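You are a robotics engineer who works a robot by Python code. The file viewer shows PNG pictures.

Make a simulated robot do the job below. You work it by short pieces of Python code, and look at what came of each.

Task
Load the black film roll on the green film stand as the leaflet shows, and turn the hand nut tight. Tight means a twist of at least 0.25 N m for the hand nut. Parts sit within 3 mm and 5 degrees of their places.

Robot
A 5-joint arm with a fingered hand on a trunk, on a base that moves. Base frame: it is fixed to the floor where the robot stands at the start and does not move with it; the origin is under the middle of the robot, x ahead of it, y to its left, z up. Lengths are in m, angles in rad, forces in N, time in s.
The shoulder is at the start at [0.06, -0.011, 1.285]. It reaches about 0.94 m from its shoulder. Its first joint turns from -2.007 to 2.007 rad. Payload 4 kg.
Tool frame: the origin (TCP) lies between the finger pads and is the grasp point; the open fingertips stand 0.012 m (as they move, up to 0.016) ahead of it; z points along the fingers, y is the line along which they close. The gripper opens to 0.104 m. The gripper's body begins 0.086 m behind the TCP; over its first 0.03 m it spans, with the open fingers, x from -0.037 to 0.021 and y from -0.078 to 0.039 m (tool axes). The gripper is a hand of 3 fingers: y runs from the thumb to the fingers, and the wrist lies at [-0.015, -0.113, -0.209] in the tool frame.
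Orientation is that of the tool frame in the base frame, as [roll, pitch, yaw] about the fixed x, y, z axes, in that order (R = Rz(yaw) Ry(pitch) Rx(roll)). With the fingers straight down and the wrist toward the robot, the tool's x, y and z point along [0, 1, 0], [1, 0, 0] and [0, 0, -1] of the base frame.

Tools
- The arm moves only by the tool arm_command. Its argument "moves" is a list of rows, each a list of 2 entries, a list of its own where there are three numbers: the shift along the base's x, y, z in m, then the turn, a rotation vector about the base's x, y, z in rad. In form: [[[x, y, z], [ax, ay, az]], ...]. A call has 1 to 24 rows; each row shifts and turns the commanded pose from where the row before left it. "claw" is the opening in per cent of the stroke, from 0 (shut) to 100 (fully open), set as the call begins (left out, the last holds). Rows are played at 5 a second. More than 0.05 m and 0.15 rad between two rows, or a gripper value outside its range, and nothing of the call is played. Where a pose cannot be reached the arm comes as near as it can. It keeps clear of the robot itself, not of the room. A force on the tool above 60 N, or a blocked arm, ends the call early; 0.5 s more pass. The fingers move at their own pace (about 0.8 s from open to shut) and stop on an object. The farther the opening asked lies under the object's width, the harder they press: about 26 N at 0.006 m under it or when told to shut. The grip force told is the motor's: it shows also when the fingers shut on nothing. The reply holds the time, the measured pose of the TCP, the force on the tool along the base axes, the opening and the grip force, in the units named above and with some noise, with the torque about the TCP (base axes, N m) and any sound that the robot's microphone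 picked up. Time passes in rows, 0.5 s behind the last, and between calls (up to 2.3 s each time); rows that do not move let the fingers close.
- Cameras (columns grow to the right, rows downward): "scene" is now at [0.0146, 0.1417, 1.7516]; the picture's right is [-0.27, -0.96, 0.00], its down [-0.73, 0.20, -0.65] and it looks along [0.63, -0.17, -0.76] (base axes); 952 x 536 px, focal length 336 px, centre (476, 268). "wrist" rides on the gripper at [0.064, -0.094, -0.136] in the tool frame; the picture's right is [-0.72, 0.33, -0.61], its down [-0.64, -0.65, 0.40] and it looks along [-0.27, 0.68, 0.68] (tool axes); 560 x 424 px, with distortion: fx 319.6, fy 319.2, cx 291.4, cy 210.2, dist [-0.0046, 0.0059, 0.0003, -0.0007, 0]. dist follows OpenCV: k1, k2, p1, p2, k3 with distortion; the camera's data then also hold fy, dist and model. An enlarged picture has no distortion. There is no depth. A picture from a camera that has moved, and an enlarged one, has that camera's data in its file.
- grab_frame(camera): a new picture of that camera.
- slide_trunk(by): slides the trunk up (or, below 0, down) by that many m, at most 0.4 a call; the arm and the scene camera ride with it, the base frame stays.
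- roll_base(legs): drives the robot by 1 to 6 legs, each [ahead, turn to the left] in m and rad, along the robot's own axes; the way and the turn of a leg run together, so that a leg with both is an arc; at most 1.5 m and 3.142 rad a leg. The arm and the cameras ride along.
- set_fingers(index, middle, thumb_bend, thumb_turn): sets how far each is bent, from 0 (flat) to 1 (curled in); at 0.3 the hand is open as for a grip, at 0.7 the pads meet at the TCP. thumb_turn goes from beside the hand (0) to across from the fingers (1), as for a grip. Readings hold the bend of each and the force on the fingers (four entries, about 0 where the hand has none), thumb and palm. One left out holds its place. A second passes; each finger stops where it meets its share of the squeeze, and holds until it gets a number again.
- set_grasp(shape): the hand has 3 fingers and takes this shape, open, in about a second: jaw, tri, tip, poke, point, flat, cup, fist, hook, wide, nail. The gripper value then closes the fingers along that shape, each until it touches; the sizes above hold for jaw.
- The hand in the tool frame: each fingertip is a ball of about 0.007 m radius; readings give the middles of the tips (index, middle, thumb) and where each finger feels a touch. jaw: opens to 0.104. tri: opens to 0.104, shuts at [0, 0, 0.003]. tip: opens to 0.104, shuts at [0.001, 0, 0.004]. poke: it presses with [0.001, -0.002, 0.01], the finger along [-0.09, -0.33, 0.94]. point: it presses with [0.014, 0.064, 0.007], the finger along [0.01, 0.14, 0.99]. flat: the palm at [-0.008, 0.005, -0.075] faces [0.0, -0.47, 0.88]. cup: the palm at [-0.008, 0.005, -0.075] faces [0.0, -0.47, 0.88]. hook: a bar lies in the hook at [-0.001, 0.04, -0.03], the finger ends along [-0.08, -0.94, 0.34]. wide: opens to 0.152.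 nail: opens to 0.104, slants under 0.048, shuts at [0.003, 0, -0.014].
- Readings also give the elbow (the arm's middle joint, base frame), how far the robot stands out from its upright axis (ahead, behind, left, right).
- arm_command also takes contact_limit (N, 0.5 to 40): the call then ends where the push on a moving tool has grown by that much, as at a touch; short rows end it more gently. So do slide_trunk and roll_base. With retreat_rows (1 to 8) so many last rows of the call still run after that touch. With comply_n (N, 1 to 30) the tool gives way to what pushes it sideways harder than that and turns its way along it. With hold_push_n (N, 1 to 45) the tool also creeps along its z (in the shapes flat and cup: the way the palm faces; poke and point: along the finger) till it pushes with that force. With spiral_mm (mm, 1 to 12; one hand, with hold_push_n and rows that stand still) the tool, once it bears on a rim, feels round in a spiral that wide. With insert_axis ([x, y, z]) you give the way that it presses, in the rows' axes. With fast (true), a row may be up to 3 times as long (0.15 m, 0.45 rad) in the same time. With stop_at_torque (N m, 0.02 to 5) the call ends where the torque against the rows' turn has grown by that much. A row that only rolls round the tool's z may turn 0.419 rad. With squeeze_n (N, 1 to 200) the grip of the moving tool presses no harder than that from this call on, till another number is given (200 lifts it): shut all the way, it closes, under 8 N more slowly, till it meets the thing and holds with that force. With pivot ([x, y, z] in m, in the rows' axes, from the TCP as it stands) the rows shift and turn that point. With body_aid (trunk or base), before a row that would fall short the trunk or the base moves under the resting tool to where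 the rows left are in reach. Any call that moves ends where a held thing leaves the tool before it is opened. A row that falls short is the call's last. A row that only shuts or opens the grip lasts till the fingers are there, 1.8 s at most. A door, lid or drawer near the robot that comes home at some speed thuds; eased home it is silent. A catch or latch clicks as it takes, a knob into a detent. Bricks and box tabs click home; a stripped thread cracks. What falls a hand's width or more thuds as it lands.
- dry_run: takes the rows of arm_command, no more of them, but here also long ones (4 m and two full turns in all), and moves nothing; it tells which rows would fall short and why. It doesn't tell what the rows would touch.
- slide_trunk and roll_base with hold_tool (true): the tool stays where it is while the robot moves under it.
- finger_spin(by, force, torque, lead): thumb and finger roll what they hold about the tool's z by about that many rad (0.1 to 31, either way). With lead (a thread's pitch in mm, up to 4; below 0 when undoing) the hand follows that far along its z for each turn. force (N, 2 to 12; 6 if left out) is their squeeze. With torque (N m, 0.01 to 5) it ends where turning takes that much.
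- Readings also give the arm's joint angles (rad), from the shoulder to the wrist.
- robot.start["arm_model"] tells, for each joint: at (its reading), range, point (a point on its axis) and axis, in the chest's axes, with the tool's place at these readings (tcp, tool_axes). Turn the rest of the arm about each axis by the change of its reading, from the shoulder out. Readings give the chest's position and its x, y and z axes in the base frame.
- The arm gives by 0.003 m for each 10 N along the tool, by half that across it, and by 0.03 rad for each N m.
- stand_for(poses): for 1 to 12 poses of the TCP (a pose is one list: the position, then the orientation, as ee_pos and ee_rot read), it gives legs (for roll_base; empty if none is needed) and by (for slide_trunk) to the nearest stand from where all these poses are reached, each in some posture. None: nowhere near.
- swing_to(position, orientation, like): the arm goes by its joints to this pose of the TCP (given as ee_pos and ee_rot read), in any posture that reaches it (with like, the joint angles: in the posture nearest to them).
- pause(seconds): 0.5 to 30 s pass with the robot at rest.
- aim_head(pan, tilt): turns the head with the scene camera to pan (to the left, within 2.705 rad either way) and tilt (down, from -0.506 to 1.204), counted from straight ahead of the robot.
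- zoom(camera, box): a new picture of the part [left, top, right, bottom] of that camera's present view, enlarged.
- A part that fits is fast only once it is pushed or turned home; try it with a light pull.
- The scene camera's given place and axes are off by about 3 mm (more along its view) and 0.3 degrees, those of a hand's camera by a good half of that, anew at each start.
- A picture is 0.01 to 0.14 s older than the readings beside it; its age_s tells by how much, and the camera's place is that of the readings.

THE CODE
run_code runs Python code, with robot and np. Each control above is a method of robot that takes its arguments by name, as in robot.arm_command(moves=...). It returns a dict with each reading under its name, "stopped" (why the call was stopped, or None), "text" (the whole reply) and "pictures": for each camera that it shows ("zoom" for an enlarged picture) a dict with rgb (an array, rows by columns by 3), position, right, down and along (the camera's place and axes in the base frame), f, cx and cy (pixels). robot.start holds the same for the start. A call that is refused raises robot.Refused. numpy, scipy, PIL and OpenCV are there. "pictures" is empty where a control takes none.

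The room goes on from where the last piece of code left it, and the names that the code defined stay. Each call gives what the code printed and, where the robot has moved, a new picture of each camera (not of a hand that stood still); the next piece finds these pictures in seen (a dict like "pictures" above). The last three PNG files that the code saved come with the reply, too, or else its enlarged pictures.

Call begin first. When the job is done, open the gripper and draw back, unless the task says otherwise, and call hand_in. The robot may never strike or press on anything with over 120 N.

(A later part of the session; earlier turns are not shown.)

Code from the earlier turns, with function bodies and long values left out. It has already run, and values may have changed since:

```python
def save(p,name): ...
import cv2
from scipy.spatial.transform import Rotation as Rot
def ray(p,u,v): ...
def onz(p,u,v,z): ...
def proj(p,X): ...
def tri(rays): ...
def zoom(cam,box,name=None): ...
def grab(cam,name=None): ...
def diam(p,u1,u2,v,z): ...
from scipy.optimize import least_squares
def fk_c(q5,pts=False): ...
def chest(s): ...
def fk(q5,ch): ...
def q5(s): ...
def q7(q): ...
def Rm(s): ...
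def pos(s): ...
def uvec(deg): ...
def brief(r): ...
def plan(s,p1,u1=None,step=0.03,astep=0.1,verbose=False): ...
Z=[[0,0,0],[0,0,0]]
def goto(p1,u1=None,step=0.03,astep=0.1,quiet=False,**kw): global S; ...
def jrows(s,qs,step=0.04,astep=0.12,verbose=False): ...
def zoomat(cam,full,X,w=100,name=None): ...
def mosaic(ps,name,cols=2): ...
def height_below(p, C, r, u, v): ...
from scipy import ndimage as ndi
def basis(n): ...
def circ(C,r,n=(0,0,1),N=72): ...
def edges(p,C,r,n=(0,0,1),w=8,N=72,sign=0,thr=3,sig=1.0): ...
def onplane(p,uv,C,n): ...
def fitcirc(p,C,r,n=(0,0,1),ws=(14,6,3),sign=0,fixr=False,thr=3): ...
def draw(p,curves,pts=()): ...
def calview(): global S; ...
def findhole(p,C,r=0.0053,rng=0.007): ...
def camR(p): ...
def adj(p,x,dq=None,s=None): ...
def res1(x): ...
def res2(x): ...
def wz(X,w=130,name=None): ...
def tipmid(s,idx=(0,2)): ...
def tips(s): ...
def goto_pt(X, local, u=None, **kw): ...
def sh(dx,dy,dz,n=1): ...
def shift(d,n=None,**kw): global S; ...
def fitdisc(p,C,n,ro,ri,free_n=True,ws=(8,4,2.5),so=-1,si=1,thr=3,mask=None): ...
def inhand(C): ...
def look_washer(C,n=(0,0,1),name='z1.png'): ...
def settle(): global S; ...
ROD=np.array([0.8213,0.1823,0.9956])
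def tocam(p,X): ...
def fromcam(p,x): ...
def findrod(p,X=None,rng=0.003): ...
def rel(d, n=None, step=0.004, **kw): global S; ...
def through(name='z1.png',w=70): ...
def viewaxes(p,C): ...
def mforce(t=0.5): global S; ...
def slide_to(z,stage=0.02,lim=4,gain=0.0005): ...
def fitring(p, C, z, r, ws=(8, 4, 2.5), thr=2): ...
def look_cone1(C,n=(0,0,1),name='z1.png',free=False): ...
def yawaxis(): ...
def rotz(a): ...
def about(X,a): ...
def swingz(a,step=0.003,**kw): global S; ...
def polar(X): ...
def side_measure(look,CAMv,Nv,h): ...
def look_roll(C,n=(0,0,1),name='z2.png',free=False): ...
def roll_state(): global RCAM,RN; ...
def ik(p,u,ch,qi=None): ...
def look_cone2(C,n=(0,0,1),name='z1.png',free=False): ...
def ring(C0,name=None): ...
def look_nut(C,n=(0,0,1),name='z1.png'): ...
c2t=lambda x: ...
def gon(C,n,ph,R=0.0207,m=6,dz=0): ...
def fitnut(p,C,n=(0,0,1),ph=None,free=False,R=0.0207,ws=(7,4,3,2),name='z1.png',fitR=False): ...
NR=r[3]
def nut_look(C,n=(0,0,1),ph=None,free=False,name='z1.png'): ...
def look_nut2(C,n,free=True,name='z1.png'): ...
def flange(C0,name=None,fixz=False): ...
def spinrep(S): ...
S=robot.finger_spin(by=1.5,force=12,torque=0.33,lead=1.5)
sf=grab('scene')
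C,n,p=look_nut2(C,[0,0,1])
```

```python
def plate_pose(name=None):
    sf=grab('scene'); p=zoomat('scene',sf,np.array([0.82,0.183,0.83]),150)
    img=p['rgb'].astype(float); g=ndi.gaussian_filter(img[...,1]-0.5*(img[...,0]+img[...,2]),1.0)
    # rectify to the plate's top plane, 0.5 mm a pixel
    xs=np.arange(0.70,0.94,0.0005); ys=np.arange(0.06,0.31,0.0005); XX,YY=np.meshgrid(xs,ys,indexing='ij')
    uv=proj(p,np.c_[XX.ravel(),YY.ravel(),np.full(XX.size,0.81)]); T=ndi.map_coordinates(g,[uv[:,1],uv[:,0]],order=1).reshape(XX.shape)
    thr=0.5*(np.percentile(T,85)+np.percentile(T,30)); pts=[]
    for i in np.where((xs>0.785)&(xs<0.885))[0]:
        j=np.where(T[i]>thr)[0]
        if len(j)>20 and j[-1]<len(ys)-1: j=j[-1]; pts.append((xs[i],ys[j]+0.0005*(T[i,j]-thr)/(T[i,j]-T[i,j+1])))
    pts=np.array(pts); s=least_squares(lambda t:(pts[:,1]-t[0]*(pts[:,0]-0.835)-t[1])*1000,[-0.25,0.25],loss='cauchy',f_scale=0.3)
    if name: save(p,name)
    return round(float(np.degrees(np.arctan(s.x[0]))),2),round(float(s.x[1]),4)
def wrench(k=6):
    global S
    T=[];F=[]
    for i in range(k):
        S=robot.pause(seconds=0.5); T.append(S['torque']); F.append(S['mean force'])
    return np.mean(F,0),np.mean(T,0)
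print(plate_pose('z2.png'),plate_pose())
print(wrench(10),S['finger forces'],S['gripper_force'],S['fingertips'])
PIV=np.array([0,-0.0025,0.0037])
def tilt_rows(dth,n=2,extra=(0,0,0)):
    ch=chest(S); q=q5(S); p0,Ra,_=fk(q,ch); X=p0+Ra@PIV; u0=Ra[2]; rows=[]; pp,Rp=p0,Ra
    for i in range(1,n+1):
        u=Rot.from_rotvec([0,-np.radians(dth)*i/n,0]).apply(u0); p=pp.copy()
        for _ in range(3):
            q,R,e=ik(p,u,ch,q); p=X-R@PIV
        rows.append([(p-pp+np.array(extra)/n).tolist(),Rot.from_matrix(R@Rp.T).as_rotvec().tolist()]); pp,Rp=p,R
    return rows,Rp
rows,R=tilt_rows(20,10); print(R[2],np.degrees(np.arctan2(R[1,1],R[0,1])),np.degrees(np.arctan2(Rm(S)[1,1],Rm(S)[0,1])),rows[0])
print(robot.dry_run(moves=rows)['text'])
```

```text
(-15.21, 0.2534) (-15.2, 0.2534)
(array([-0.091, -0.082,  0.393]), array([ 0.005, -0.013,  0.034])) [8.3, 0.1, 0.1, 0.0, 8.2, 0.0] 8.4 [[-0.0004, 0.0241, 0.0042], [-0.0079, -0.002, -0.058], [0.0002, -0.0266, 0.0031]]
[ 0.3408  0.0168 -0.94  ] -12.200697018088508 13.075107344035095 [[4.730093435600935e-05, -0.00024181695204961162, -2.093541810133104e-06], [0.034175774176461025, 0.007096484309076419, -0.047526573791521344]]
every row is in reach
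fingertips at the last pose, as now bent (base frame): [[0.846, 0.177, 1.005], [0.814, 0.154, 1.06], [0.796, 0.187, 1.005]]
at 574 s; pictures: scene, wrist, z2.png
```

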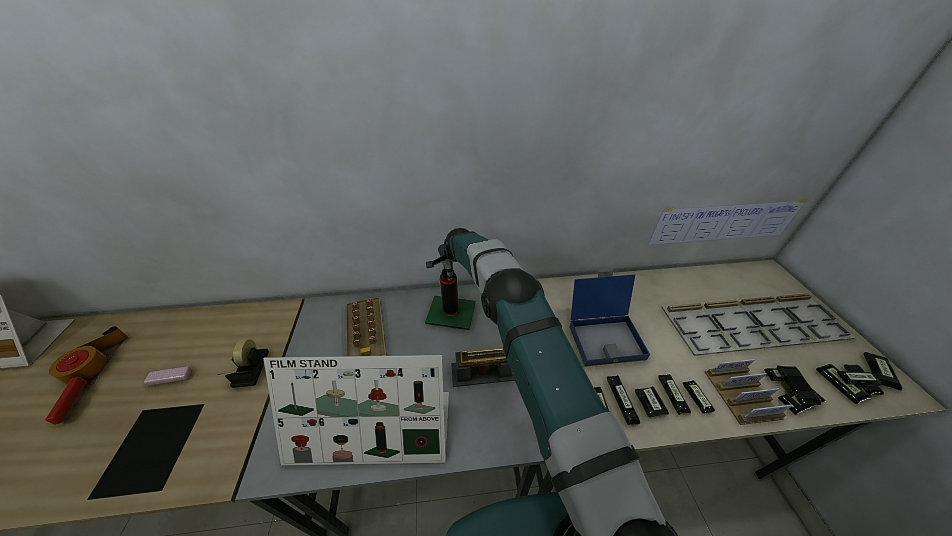

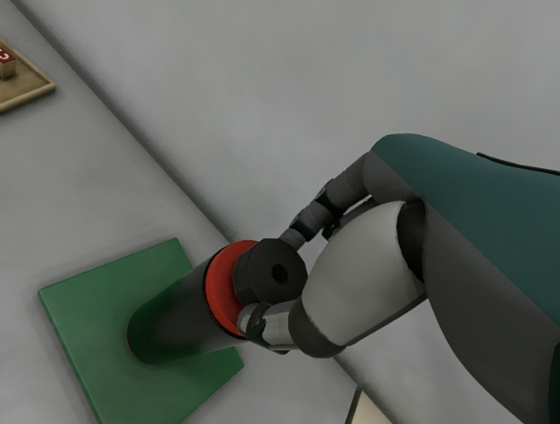

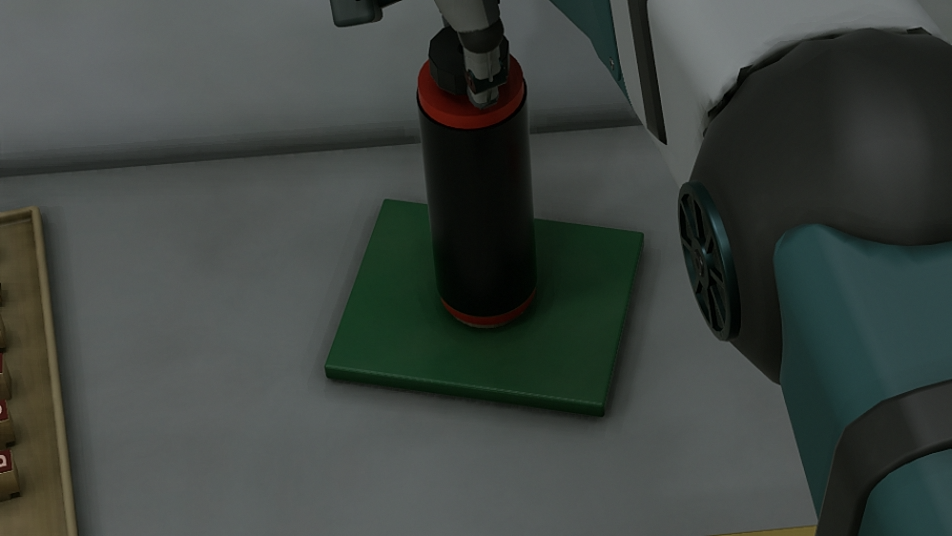

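```python
S=robot.arm_command(moves=[Z]*3,claw=52); brief(S)
rows,R=tilt_rows(-8,4,extra=(0,0,0.0015)); S=robot.arm_command(moves=rows); brief(S)
F0,T0b=wrench(12); print('zero',F0,T0b)
C,n,ph,t,p=nut_look(C,ph=np.radians(9.1)); print('knob mid in tool',c2t(tocam(p,C-[0,0,0.0065])))
d=Rm(S)@(c2t(tocam(p,C-[0,0,0.0065]))-PIV); print(d)
if np.linalg.norm(d)>0.0008: rel(d,n=2); settle(); C,n,ph,t,p=nut_look(C,ph=ph); print('knob mid in tool',c2t(tocam(p,C-[0,0,0.0065])))
S=robot.arm_command(moves=[Z]*4,claw=0,squeeze_n=7); brief(S)
S=robot.arm_command(moves=[Z]*3,squeeze_n=20); brief(S); print(S['fingertips'])
print(wrench(4))
```

```text
t 575.6 p [0.8232, 0.1811, 1.0087] up_tool [ 0.    0.02 -1.  ] F [0.6, 0.0, -0.7] T [0.01, 0.0, 0.0] w 0.0556 gf 0.2 ff [0.0, 0.0, 0.0, 0.1, 0.0, 0.0] stopped None
    ['mean force: [-0.28, -0.09, 0.14]', "joints allow a turn about the tool's z of: [0.0, 0.0]"]
t 576.8 p [0.8236, 0.1829, 1.0103] up_tool [-0.142  0.019 -0.99 ] F [-0.2, -0.2, 0.1] T [0.02, 0.0, 0.01] w 0.0551 gf 0.1 ff [0.1, 0.1, 0.0, 0.1, 0.0, 0.0] stopped None
    ["joints allow a turn about the tool's z of: [0.0, 0.0]"]
zero [-0.0208 -0.0833 -0.0483] [-0.0067 -0.0033  0.0033]
C [0.8202 0.1819 1.0118] n [0. 0. 1.] ph 8.6 76 tool [-0.0001 -0.0033 -0.0016] n tool [-0.1414  0.0173 -0.9898]
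knob mid in tool [ 0.0008 -0.0034  0.0048]
[-0.001   0.0002 -0.0012]
C [0.8207 0.1809 1.0131] n [0. 0. 1.] ph 9.0 74 tool [-0.001  -0.0023 -0.0031] n tool [-0.1423  0.0188 -0.9896]
knob mid in tool [-0.0001 -0.0024  0.0034]
t 586.1 p [0.8222, 0.1836, 1.0079] up_tool [-0.139  0.016 -0.99 ] F [0.5, 0.8, 0.0] T [-0.01, 0.04, -0.02] w 0.033 gf 7.3 ff [7.4, 0.1, 0.0, 0.0, 6.7, 0.0] stopped None
    ['mean force: [0.59, -0.07, 0.07]', 'touch: [[0.0002, 0.0192, 0.0041], -, [0.0001, -0.0215, 0.0028]]', "joints allow a turn about the tool's z of: [0.0, 0.0]"]
t 586.9 p [0.8221, 0.1839, 1.0076] up_tool [-0.141  0.016 -0.99 ] F [1.1, 0.4, -0.4] T [-0.04, -0.04, 0.03] w 0.0314 gf 20.3 ff [20.4, 0.0, 0.0, 0.0, 19.8, 0.0] stopped None
    ['mean force: [0.74, 0.55, -0.23]', 'touch: [[-0.0015, 0.0191, 0.0044], -, [-0.0009, -0.0218, 0.0034]]', "joints allow a turn about the tool's z of: [0.0, 0.0]"]
[[-0.0017, 0.0221, 0.0033], [-0.0076, -0.0022, -0.0574], [-0.0007, -0.0273, 0.0026]]
(array([ 0.1325,  0.4125, -0.04  ]), array([0.02 , 0.02 , 0.035]))
at 589 s; pictures: scene, wrist, z1.png
```

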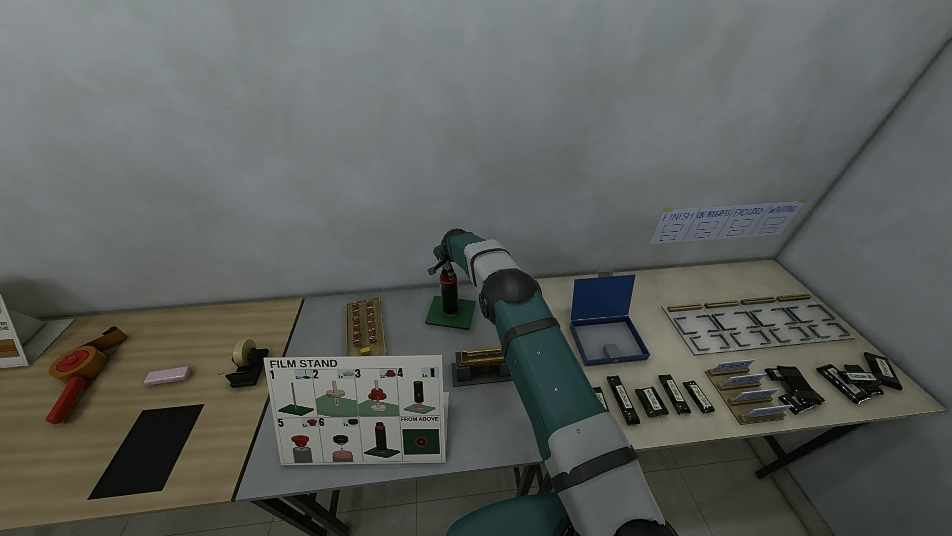

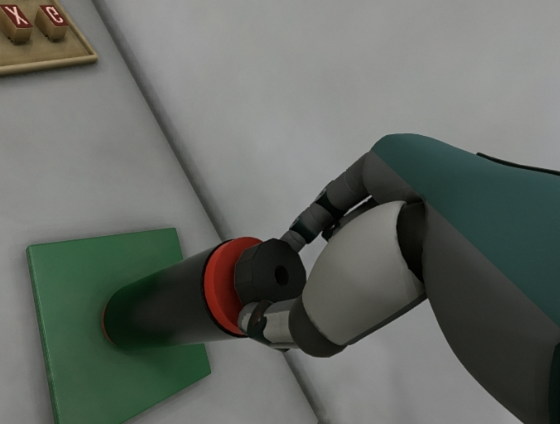

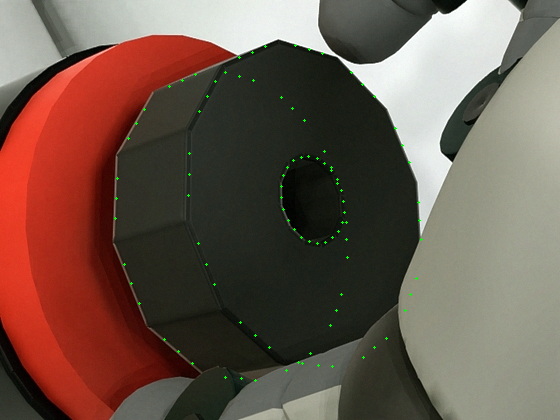

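```python
LOG=[]
def nutph():
    global C,ph
    p=wz(C-[0,0,0.005],130); r=fitnut(p,C,[0,0,1],ph,False,R=NR,name='z1.png',ws=(9,5,3,2)); 
    if r[4]>35: C,ph=r[0],r[2]
    return round(float(np.degrees(r[2])),1),r[4]
def turn(nsteps,dth=1.5,push=6,tmax=0.34):
    global S
    F,T=wrench(2); a0=plate_pose()[0]
    for i in range(nsteps):
        ex=np.r_[np.clip(F[:2]*0.00025,-0.0006,0.0006),np.clip((F[2]-push)*0.00025,-0.001,0.001)]
        rows,R=tilt_rows(dth,2,extra=ex); S=robot.arm_command(moves=rows); st=S['stopped']
        F,T=wrench(4); R=Rm(S); pa=plate_pose(); na=nutph()
        print('th %.1f az %.1f'%(np.degrees(np.arcsin(R[2,0])),np.degrees(np.arctan2(R[1,1],R[0,1]))),'F',np.round(F,1),'T',np.round(T,3),'nut',na,'plate',pa,'ff',S['finger forces'][0],S['finger forces'][4],'tipx',S['fingertips'][0][0],S['fingertips'][2][0],st, [l for l in S['text'].split('\n') if 'sound' in l or 'heard' in l])
        LOG.append((T[2],na,pa))
        if st or T[2]>tmax or abs(pa[0]-a0)>1.0 or np.linalg.norm(F[:2])>5: break
for i in range(4):
    F=mforce(0.5)
    if F[2]>5: break
    rel([F[0]*0.00025,F[1]*0.00025,-0.001],n=2)
print(wrench(2))
turn(8)
```

```text
(array([-0.225,  1.305,  5.28 ]), array([ 0.  ,  0.01, -0.03]))
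th -6.6 az 22.1 F [ 0.9 -0.4  6.6] T [ 0.002 -0.02  -0.038] nut (8.5, 65) plate (-15.22, 0.2533) ff 21.0 20.8 tipx 0.0004 -0.0012 None []
th -5.4 az 20.5 F [ 1.6 -1.2  6.4] T [-0.01  -0.015  0.13 ] nut (8.2, 63) plate (-15.2, 0.2533) ff 21.5 20.7 tipx -0.0006 -0.0016 None []
th -4.0 az 18.5 F [ 0.2 -2.2  5.4] T [-0.027 -0.018  0.268] nut (7.6, 62) plate (-15.22, 0.2533) ff 21.1 21.7 tipx -0.0006 -0.0016 None []
th -2.3 az 16.4 F [ 0.6 -2.2  6.4] T [-0.03  -0.028  0.368] nut (6.3, 65) plate (-15.18, 0.2533) ff 21.0 21.2 tipx -0.0006 -0.0011 None []
at 606 s; pictures: scene, wrist, z1.png
```

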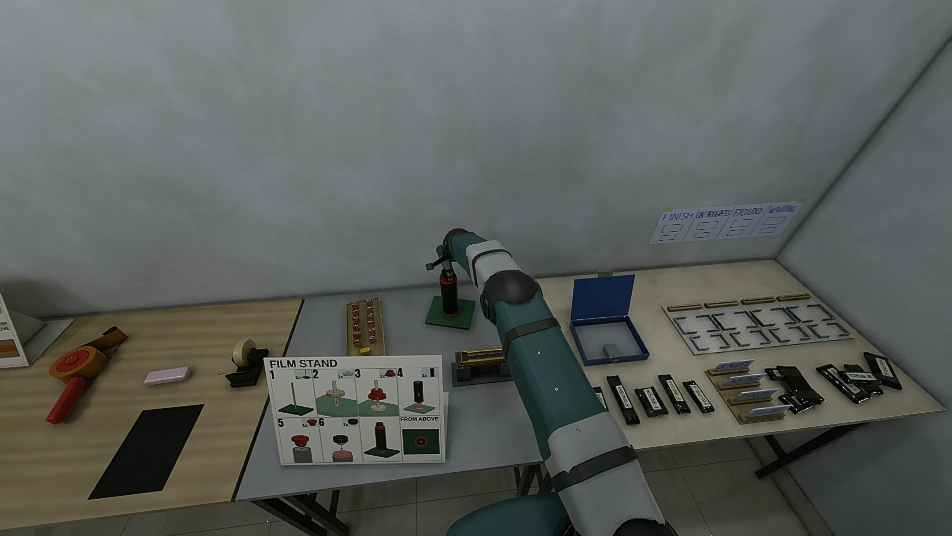

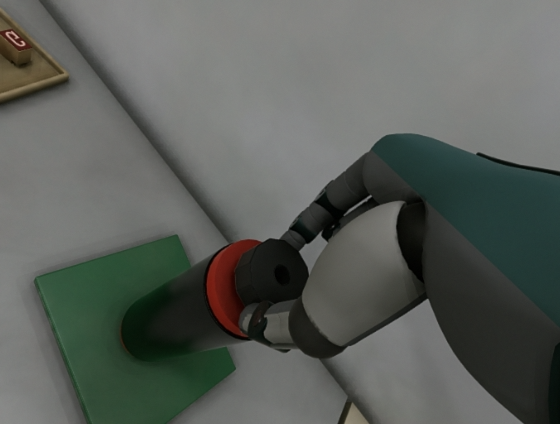

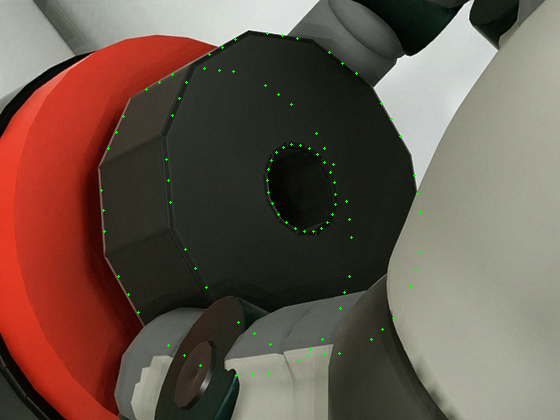

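```python
print(wrench(10),nutph(),plate_pose())
print(wrench(10),nutph(),plate_pose())
```

```text
(array([ 1.041, -2.775,  6.572]), array([-0.039, -0.003,  0.33 ])) (3.7, 62) (-15.23, 0.2533)
(array([ 0.531, -1.052,  6.62 ]), array([-0.023,  0.009,  0.231])) (2.7, 66) (-15.23, 0.2533)
at 616 s; pictures: scene, wrist, z1.png
```

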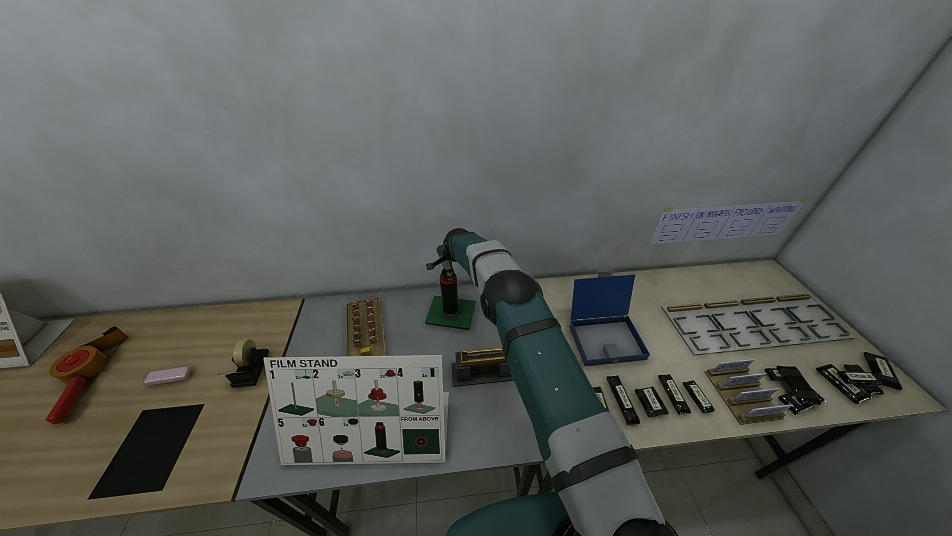

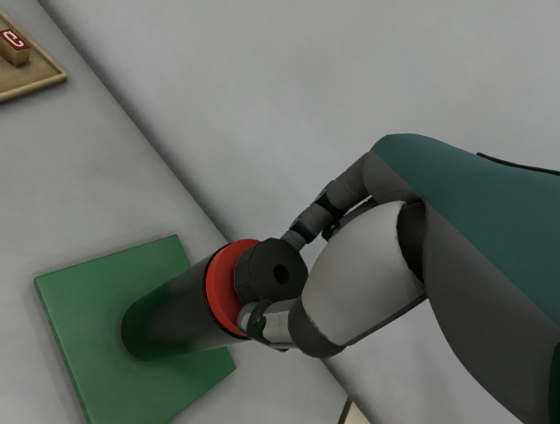

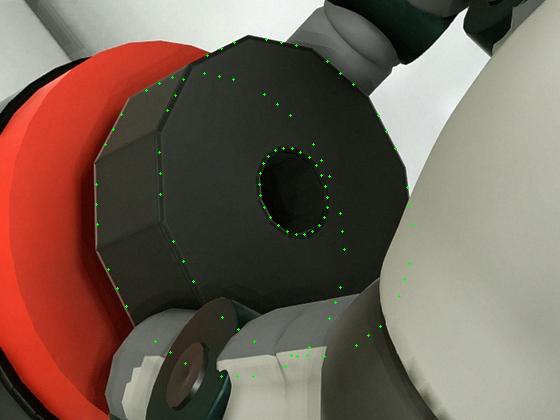

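```python
turn(10,dth=1.5,push=8,tmax=0.45)
print(wrench(6),nutph(),plate_pose())
```

```text
th -0.7 az 14.1 F [ 0.6 -0.2  6.2] T [-0.038  0.008  0.215] nut (1.9, 66) plate (-15.22, 0.2533) ff 20.6 20.1 tipx -0.0006 -0.0008 None []
th 0.6 az 12.2 F [-0.9 -0.6  7.9] T [-0.05  -0.038  0.232] nut (1.2, 66) plate (-15.2, 0.2534) ff 20.4 21.6 tipx -0.0015 -0.0009 None []
th 2.2 az 10.1 F [-1.1  0.2  7.1] T [-0.035 -0.018  0.302] nut (-0.0, 64) plate (-15.23, 0.2533) ff 20.7 21.7 tipx -0.0015 -0.0016 None []
th 3.5 az 8.3 F [-0.6 -0.8  7.3] T [-0.027 -0.025  0.35 ] nut (-1.4, 67) plate (-15.22, 0.2533) ff 20.9 21.5 tipx -0.0006 -0.0014 None []
th 5.0 az 6.2 F [ 0.2 -1.6  6.6] T [-0.045 -0.055  0.39 ] nut (-3.1, 65) plate (-15.22, 0.2534) ff 22.8 22.1 tipx -0.0017 -0.0011 None []
th 6.5 az 4.3 F [-0.6 -1.9  7.8] T [-0.038 -0.06   0.397] nut (-4.7, 64) plate (-15.22, 0.2534) ff 21.7 22.5 tipx -0.0017 -0.0011 None []
th 7.9 az 2.4 F [ 0.1 -1.   7.8] T [-0.028 -0.055  0.428] nut (-6.2, 62) plate (-15.22, 0.2532) ff 22.3 22.2 tipx 0.001 -0.001 None []
th 9.4 az 0.3 F [ 0.4 -1.2  6.1] T [-0.015 -0.078  0.42 ] nut (-8.0, 55) plate (-15.26, 0.2534) ff 21.9 21.3 tipx 0.001 -0.0003 None []
th 11.0 az -1.5 F [ 0.5 -1.1  7.6] T [-0.032 -0.068  0.42 ] nut (-9.7, 56) plate (-15.25, 0.2533) ff 21.9 21.4 tipx 0.001 -0.0003 None []
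th 12.5 az -3.6 F [ 1.8 -0.2  7.1] T [-0.048 -0.09   0.388] nut (-10.8, 53) plate (-15.25, 0.2534) ff 23.0 20.9 tipx 0.001 -0.0003 None []
(array([1.765 , 0.005 , 7.0433]), array([-0.0367, -0.0883,  0.335 ])) (-12.0, 63) (-15.23, 0.2533)
at 647 s; pictures: scene, wrist, z1.png
```

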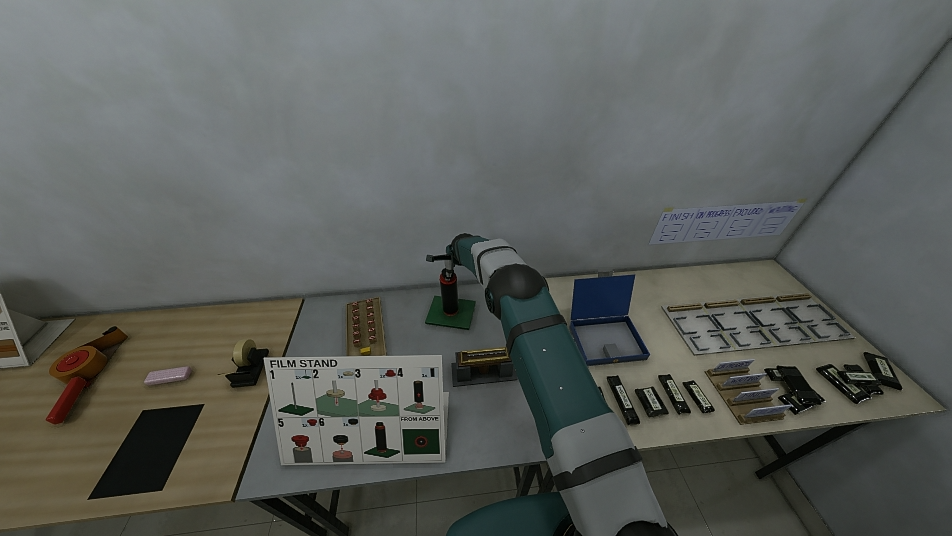

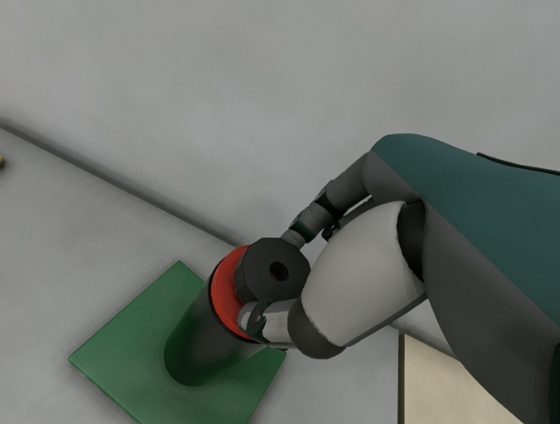

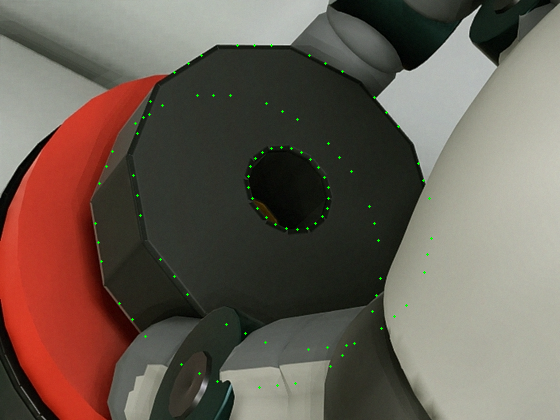

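```python
for i in range(8):
    F,T=wrench(8); print(S['clock'],np.round(F,1),np.round(T,3),nutph(),[l for l in S['text'].split('\n') if 'sound' in l or 'heard' in l or 'crack' in l])
print(plate_pose())
```

```text
651.1 [1.7 0.8 6.6] [-0.049 -0.091  0.252] (-13.0, 61) []
655.2 [1.7 2.4 6.7] [-0.031 -0.076  0.192] (-13.6, 62) []
659.3 [1.7 3.9 7. ] [-0.039 -0.061  0.126] (-13.7, 64) []
663.4 [1.9 4.4 7. ] [-0.023 -0.053  0.104] (-13.8, 65) []
667.5 [2.  4.6 7.2] [-0.024 -0.035  0.095] (-13.9, 64) []
671.5 [1.6 4.7 7. ] [-0.02  -0.051  0.015] (-13.5, 64) []
675.6 [0.8 3.3 6.3] [-0.024 -0.065  0.01 ] (-13.4, 62) []
679.7 [0.9 2.4 6.3] [-0.024 -0.064  0.066] (-13.6, 63) []
(-15.26, 0.2533)
at 680 s; pictures: scene, wrist, z1.png
```

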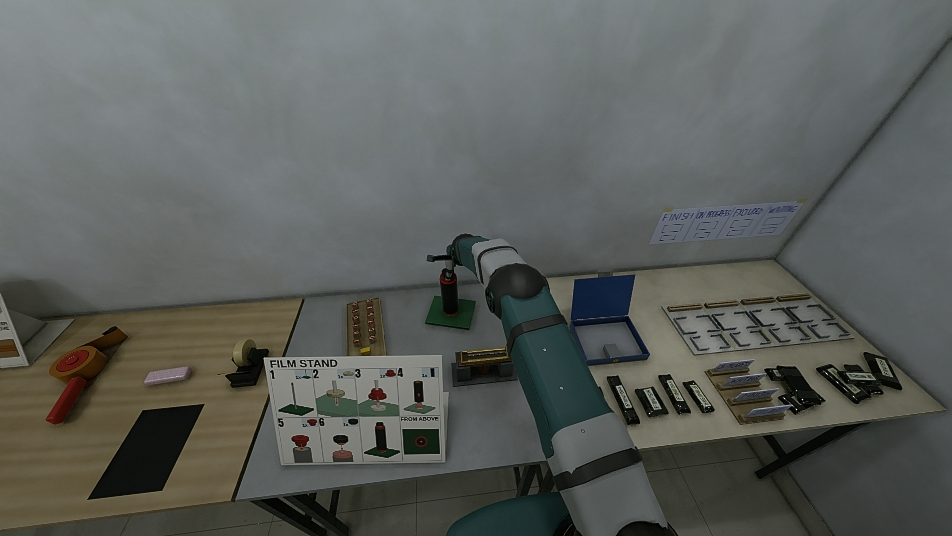

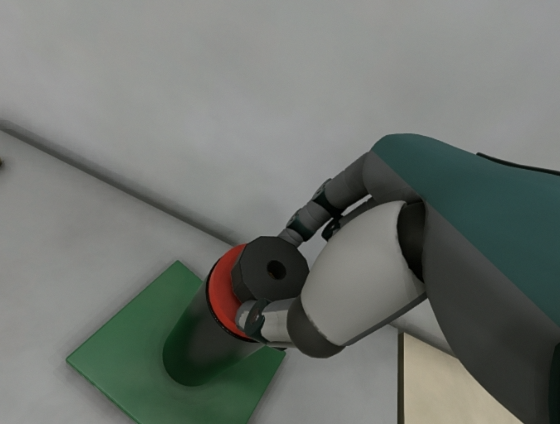

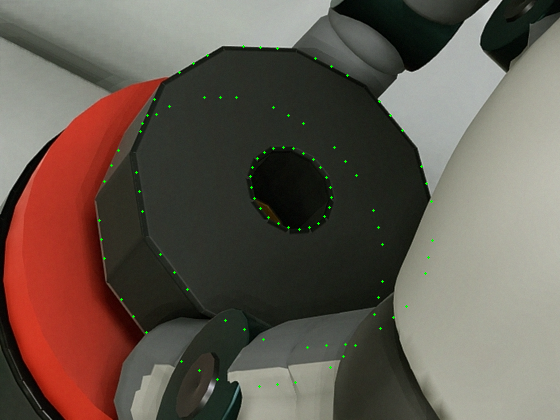

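```python
F=mforce(); rel([F[0]*0.0003,F[1]*0.0003,0.0015],n=3); print(mforce())
S=robot.arm_command(moves=[Z]*4,claw=70); brief(S)
print(nutph(),plate_pose())
rel([0,0,0.045],step=0.005,contact_limit=4); brief(S)
goto([0.70,0.10,1.06],uvec(35),step=0.015,quiet=True)
goto([0.66,0.08,0.99],uvec(60),step=0.015); settle()
pa=wz(ROD+[0,0,0.0],110); pb=wz(np.array([0.8213,0.183,0.825]),110)
br=lambda p:np.clip(p['rgb']*1.6,0,255).astype(np.uint8)
mosaic([br(pa),br(pb)],'z1.png')
print(plate_pose('z2.png'))
```

```text
[0.02 0.26 5.85]
t 684.0 p [0.8232, 0.1797, 1.0065] up_tool [ 0.22   0.022 -0.975] F [-0.6, 0.5, 0.4] T [0.0, 0.02, 0.01] w 0.0718 gf 0.1 ff [0.0, 0.0, 0.1, 0.1, 0.0, 0.1] stopped None
    ['mean force: [0.25, 0.03, 0.38]', "joints allow a turn about the tool's z of: [0.0, 0.0]"]
(-13.6, 77) (-15.27, 0.2534)
t 686.2 p [0.8237, 0.18, 1.0494] up_tool [ 0.22   0.022 -0.975] F [-0.6, -0.5, 0.0] T [0.01, 0.02, 0.01] w 0.0718 gf 0.1 ff [0.0, 0.1, 0.1, 0.0, 0.0, 0.0] stopped None
    ["joints allow a turn about the tool's z of: [0.0, 0.0]"]
t 691.2 p [0.6613, 0.08, 0.9898] up_tool [ 0.868  0.006 -0.497] F [-0.3, -0.8, -0.8] T [-0.01, 0.0, -0.01] w 0.0718 gf 0.0 ff [0.0, 0.0, 0.0, 0.0, 0.1, 0.0] stopped None
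    ["joints allow a turn about the tool's z of: [0.0, 0.0]"]
(-15.29, 0.2531)
at 692 s; pictures: scene, wrist, z1.png, z2.png
```

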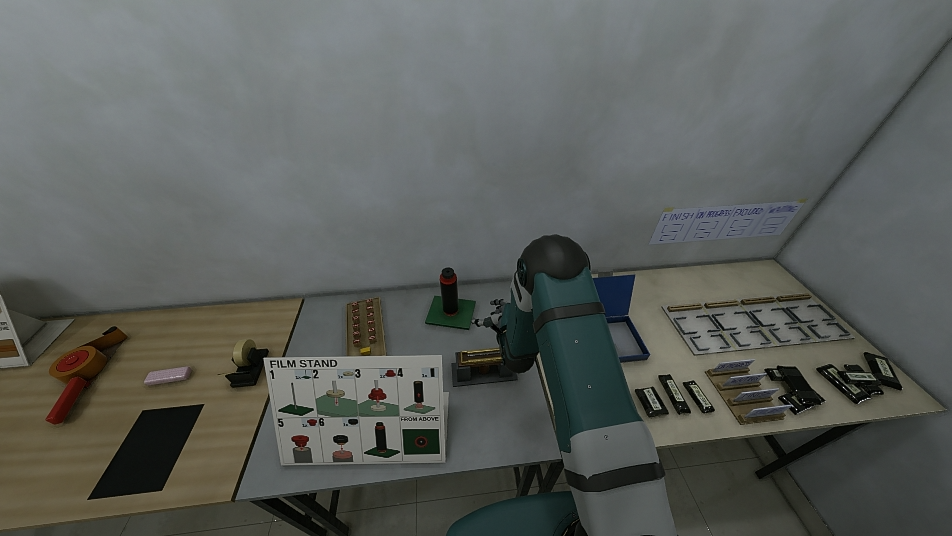

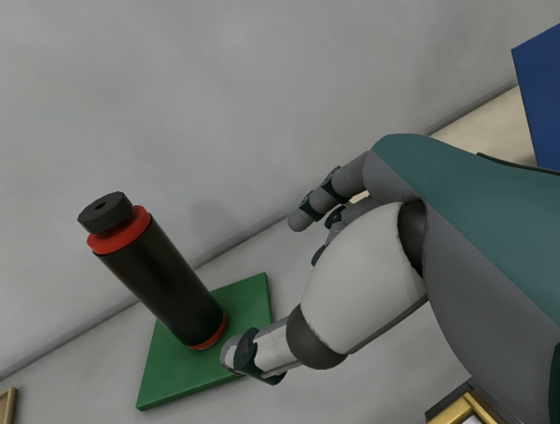

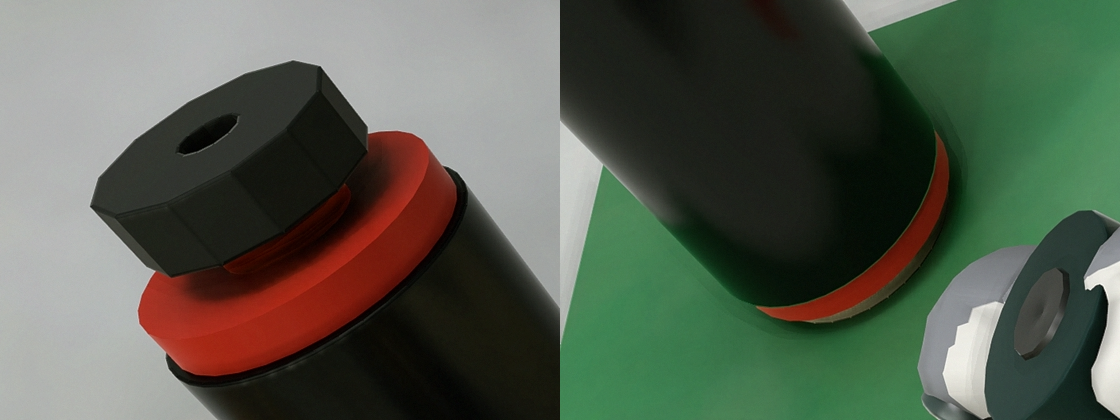

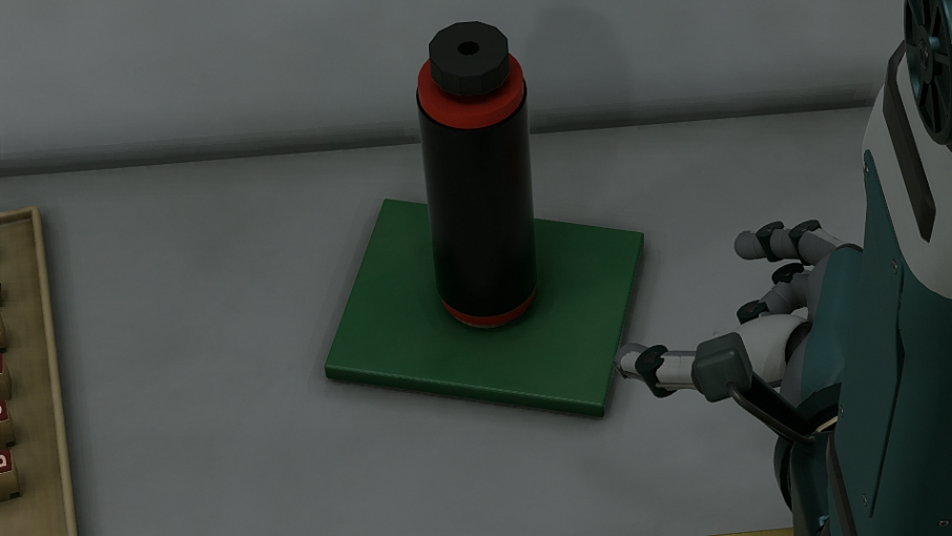

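```python
goto([0.70,-0.01,1.0],uvec(60),step=0.015,quiet=True)
goto([0.70,0.0,1.0],[0.75,0.55,-0.35],step=0.015,astep=0.07); settle()
f=grab('wrist'); print(f['position'],proj(f,ROD))
pa=wz(ROD+[0,0,-0.003],94); save({'rgb':cv2.resize(br(pa),None,fx=1.6,fy=1.6,interpolation=cv2.INTER_CUBIC)},'z1.png')
```

```text
t 695.6 p [0.6989, -0.0012, 0.9991] up_tool [ 0.753  0.55  -0.363] F [-0.7, -0.9, 0.2] T [0.01, -0.02, -0.01] w 0.0718 gf 0.0 ff [0.1, 0.1, 0.0, 0.0, 0.0, 0.1] stopped None
    ["joints allow a turn about the tool's z of: [0.0, 0.0]"]
[0.5327 0.0424 1.0453] [[-13.6661 301.0329]]
at 696 s; pictures: scene, wrist, z1.png
```

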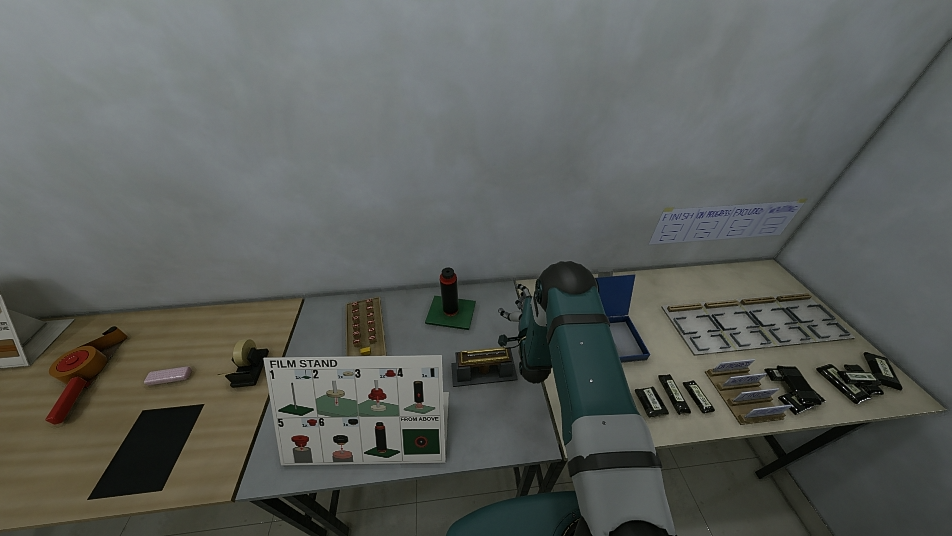

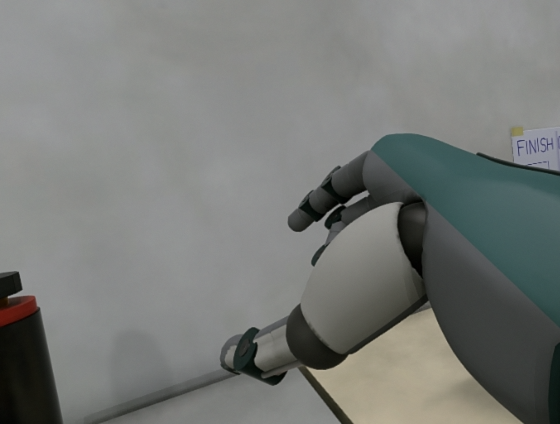

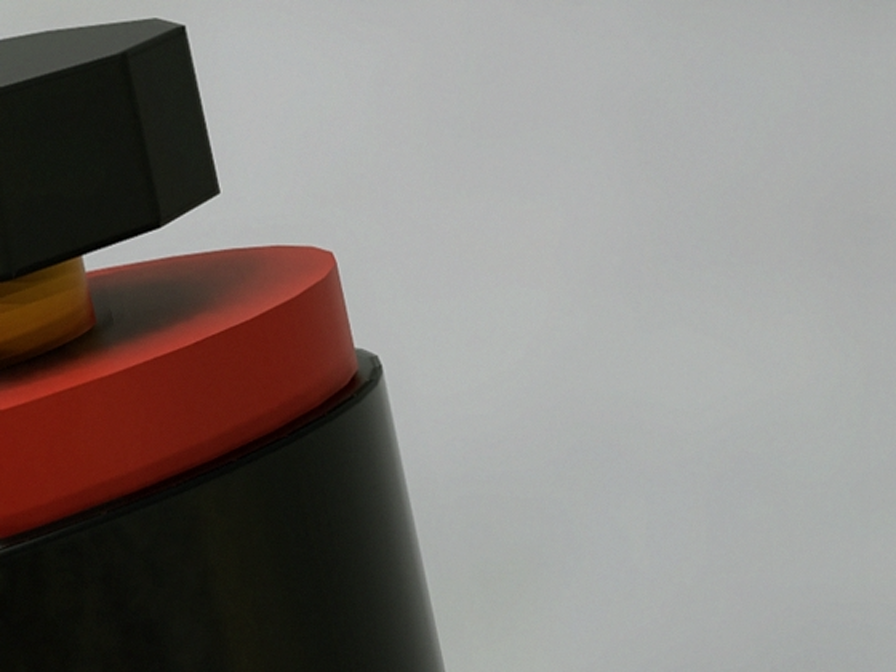

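```python
goto([0.66,-0.03,1.08],uvec(35),step=0.015,astep=0.07,quiet=True)
goto([0.56,-0.08,1.10],uvec(0),step=0.02,quiet=True)
S=robot.set_grasp(shape='jaw'); S=robot.arm_command(moves=[Z],claw=100)
S=robot.roll_base(legs=[[-0.35,0]]); brief(S)
S=robot.pause(seconds=3)
sf=grab('scene')
a=zoomat('scene',sf,np.array([0.62,0.22,0.85]),330,'z1.png')
b=zoomat('scene',sf,np.array([0.82,0.183,0.90]),130,'z2.png')
```

```text
t 705.2 p [0.212, -0.0844, 1.1021] up_tool [-0.001 -0.005 -1.   ] F [0.8, -0.1, -0.3] T [0.01, -0.04, 0.04] w 0.0983 gf 0.0 ff [0.1, 0.1, 0.1, 0.1, 0.0, 0.0] stopped None
at 708 s; pictures: scene, wrist, z1.png, z2.png
```

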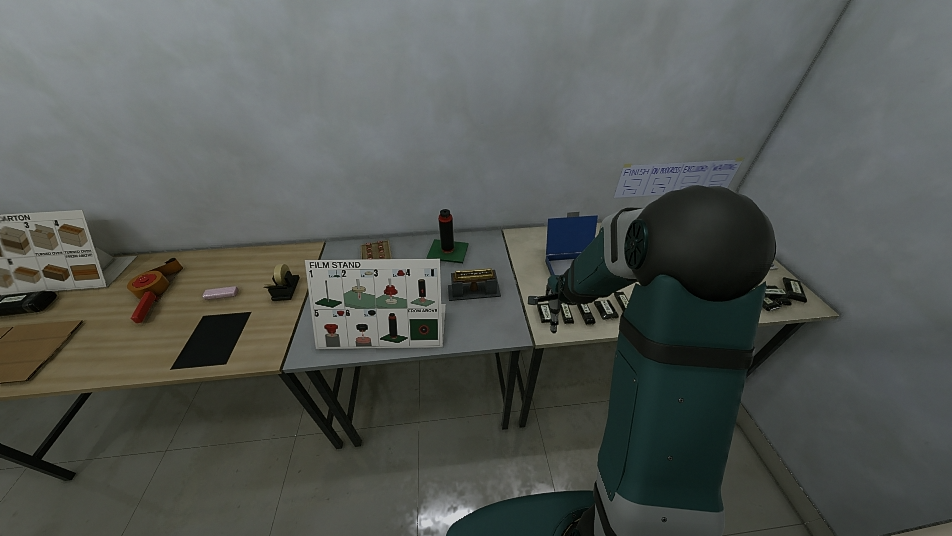

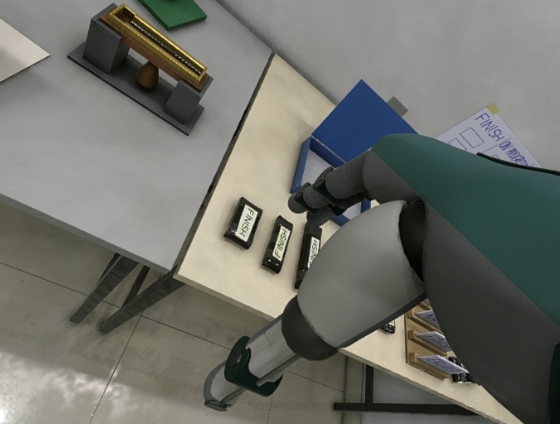

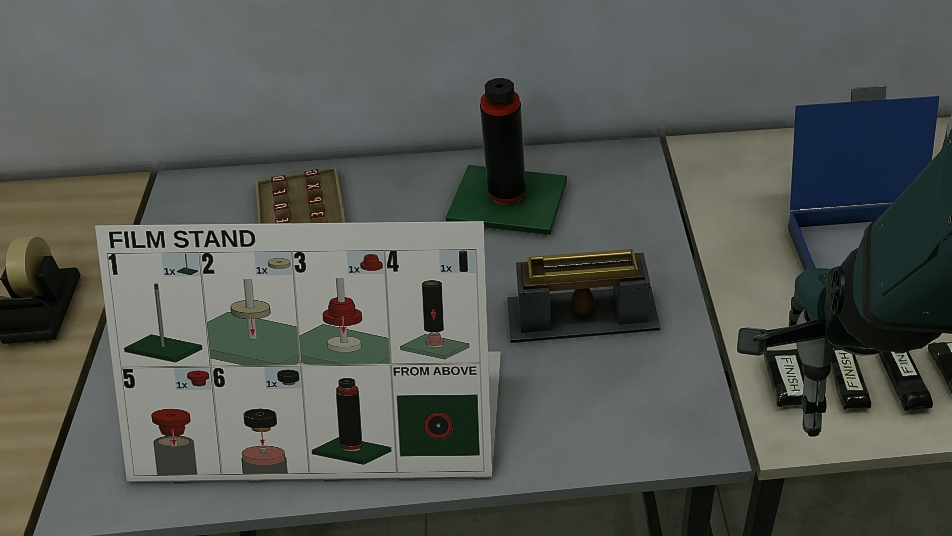

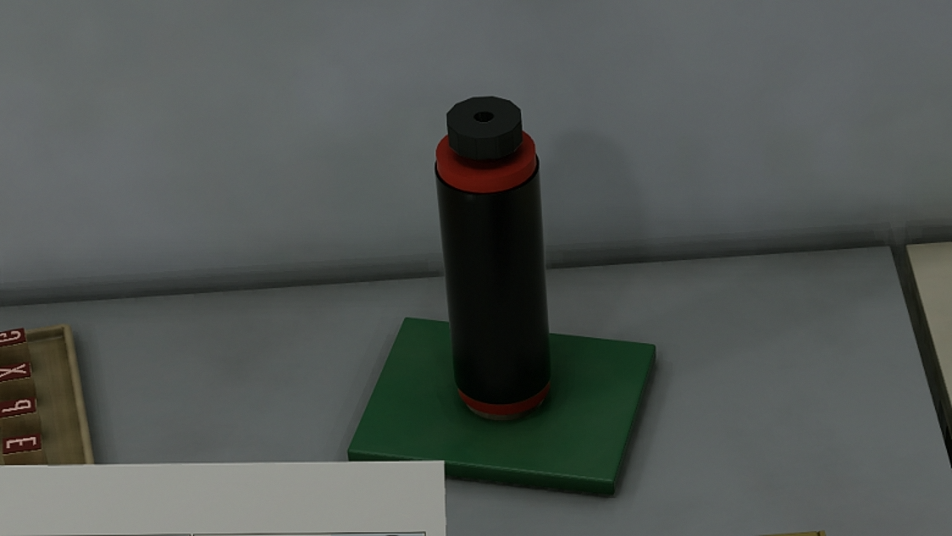

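Request:
hand_in()

```text
Handed in.
```

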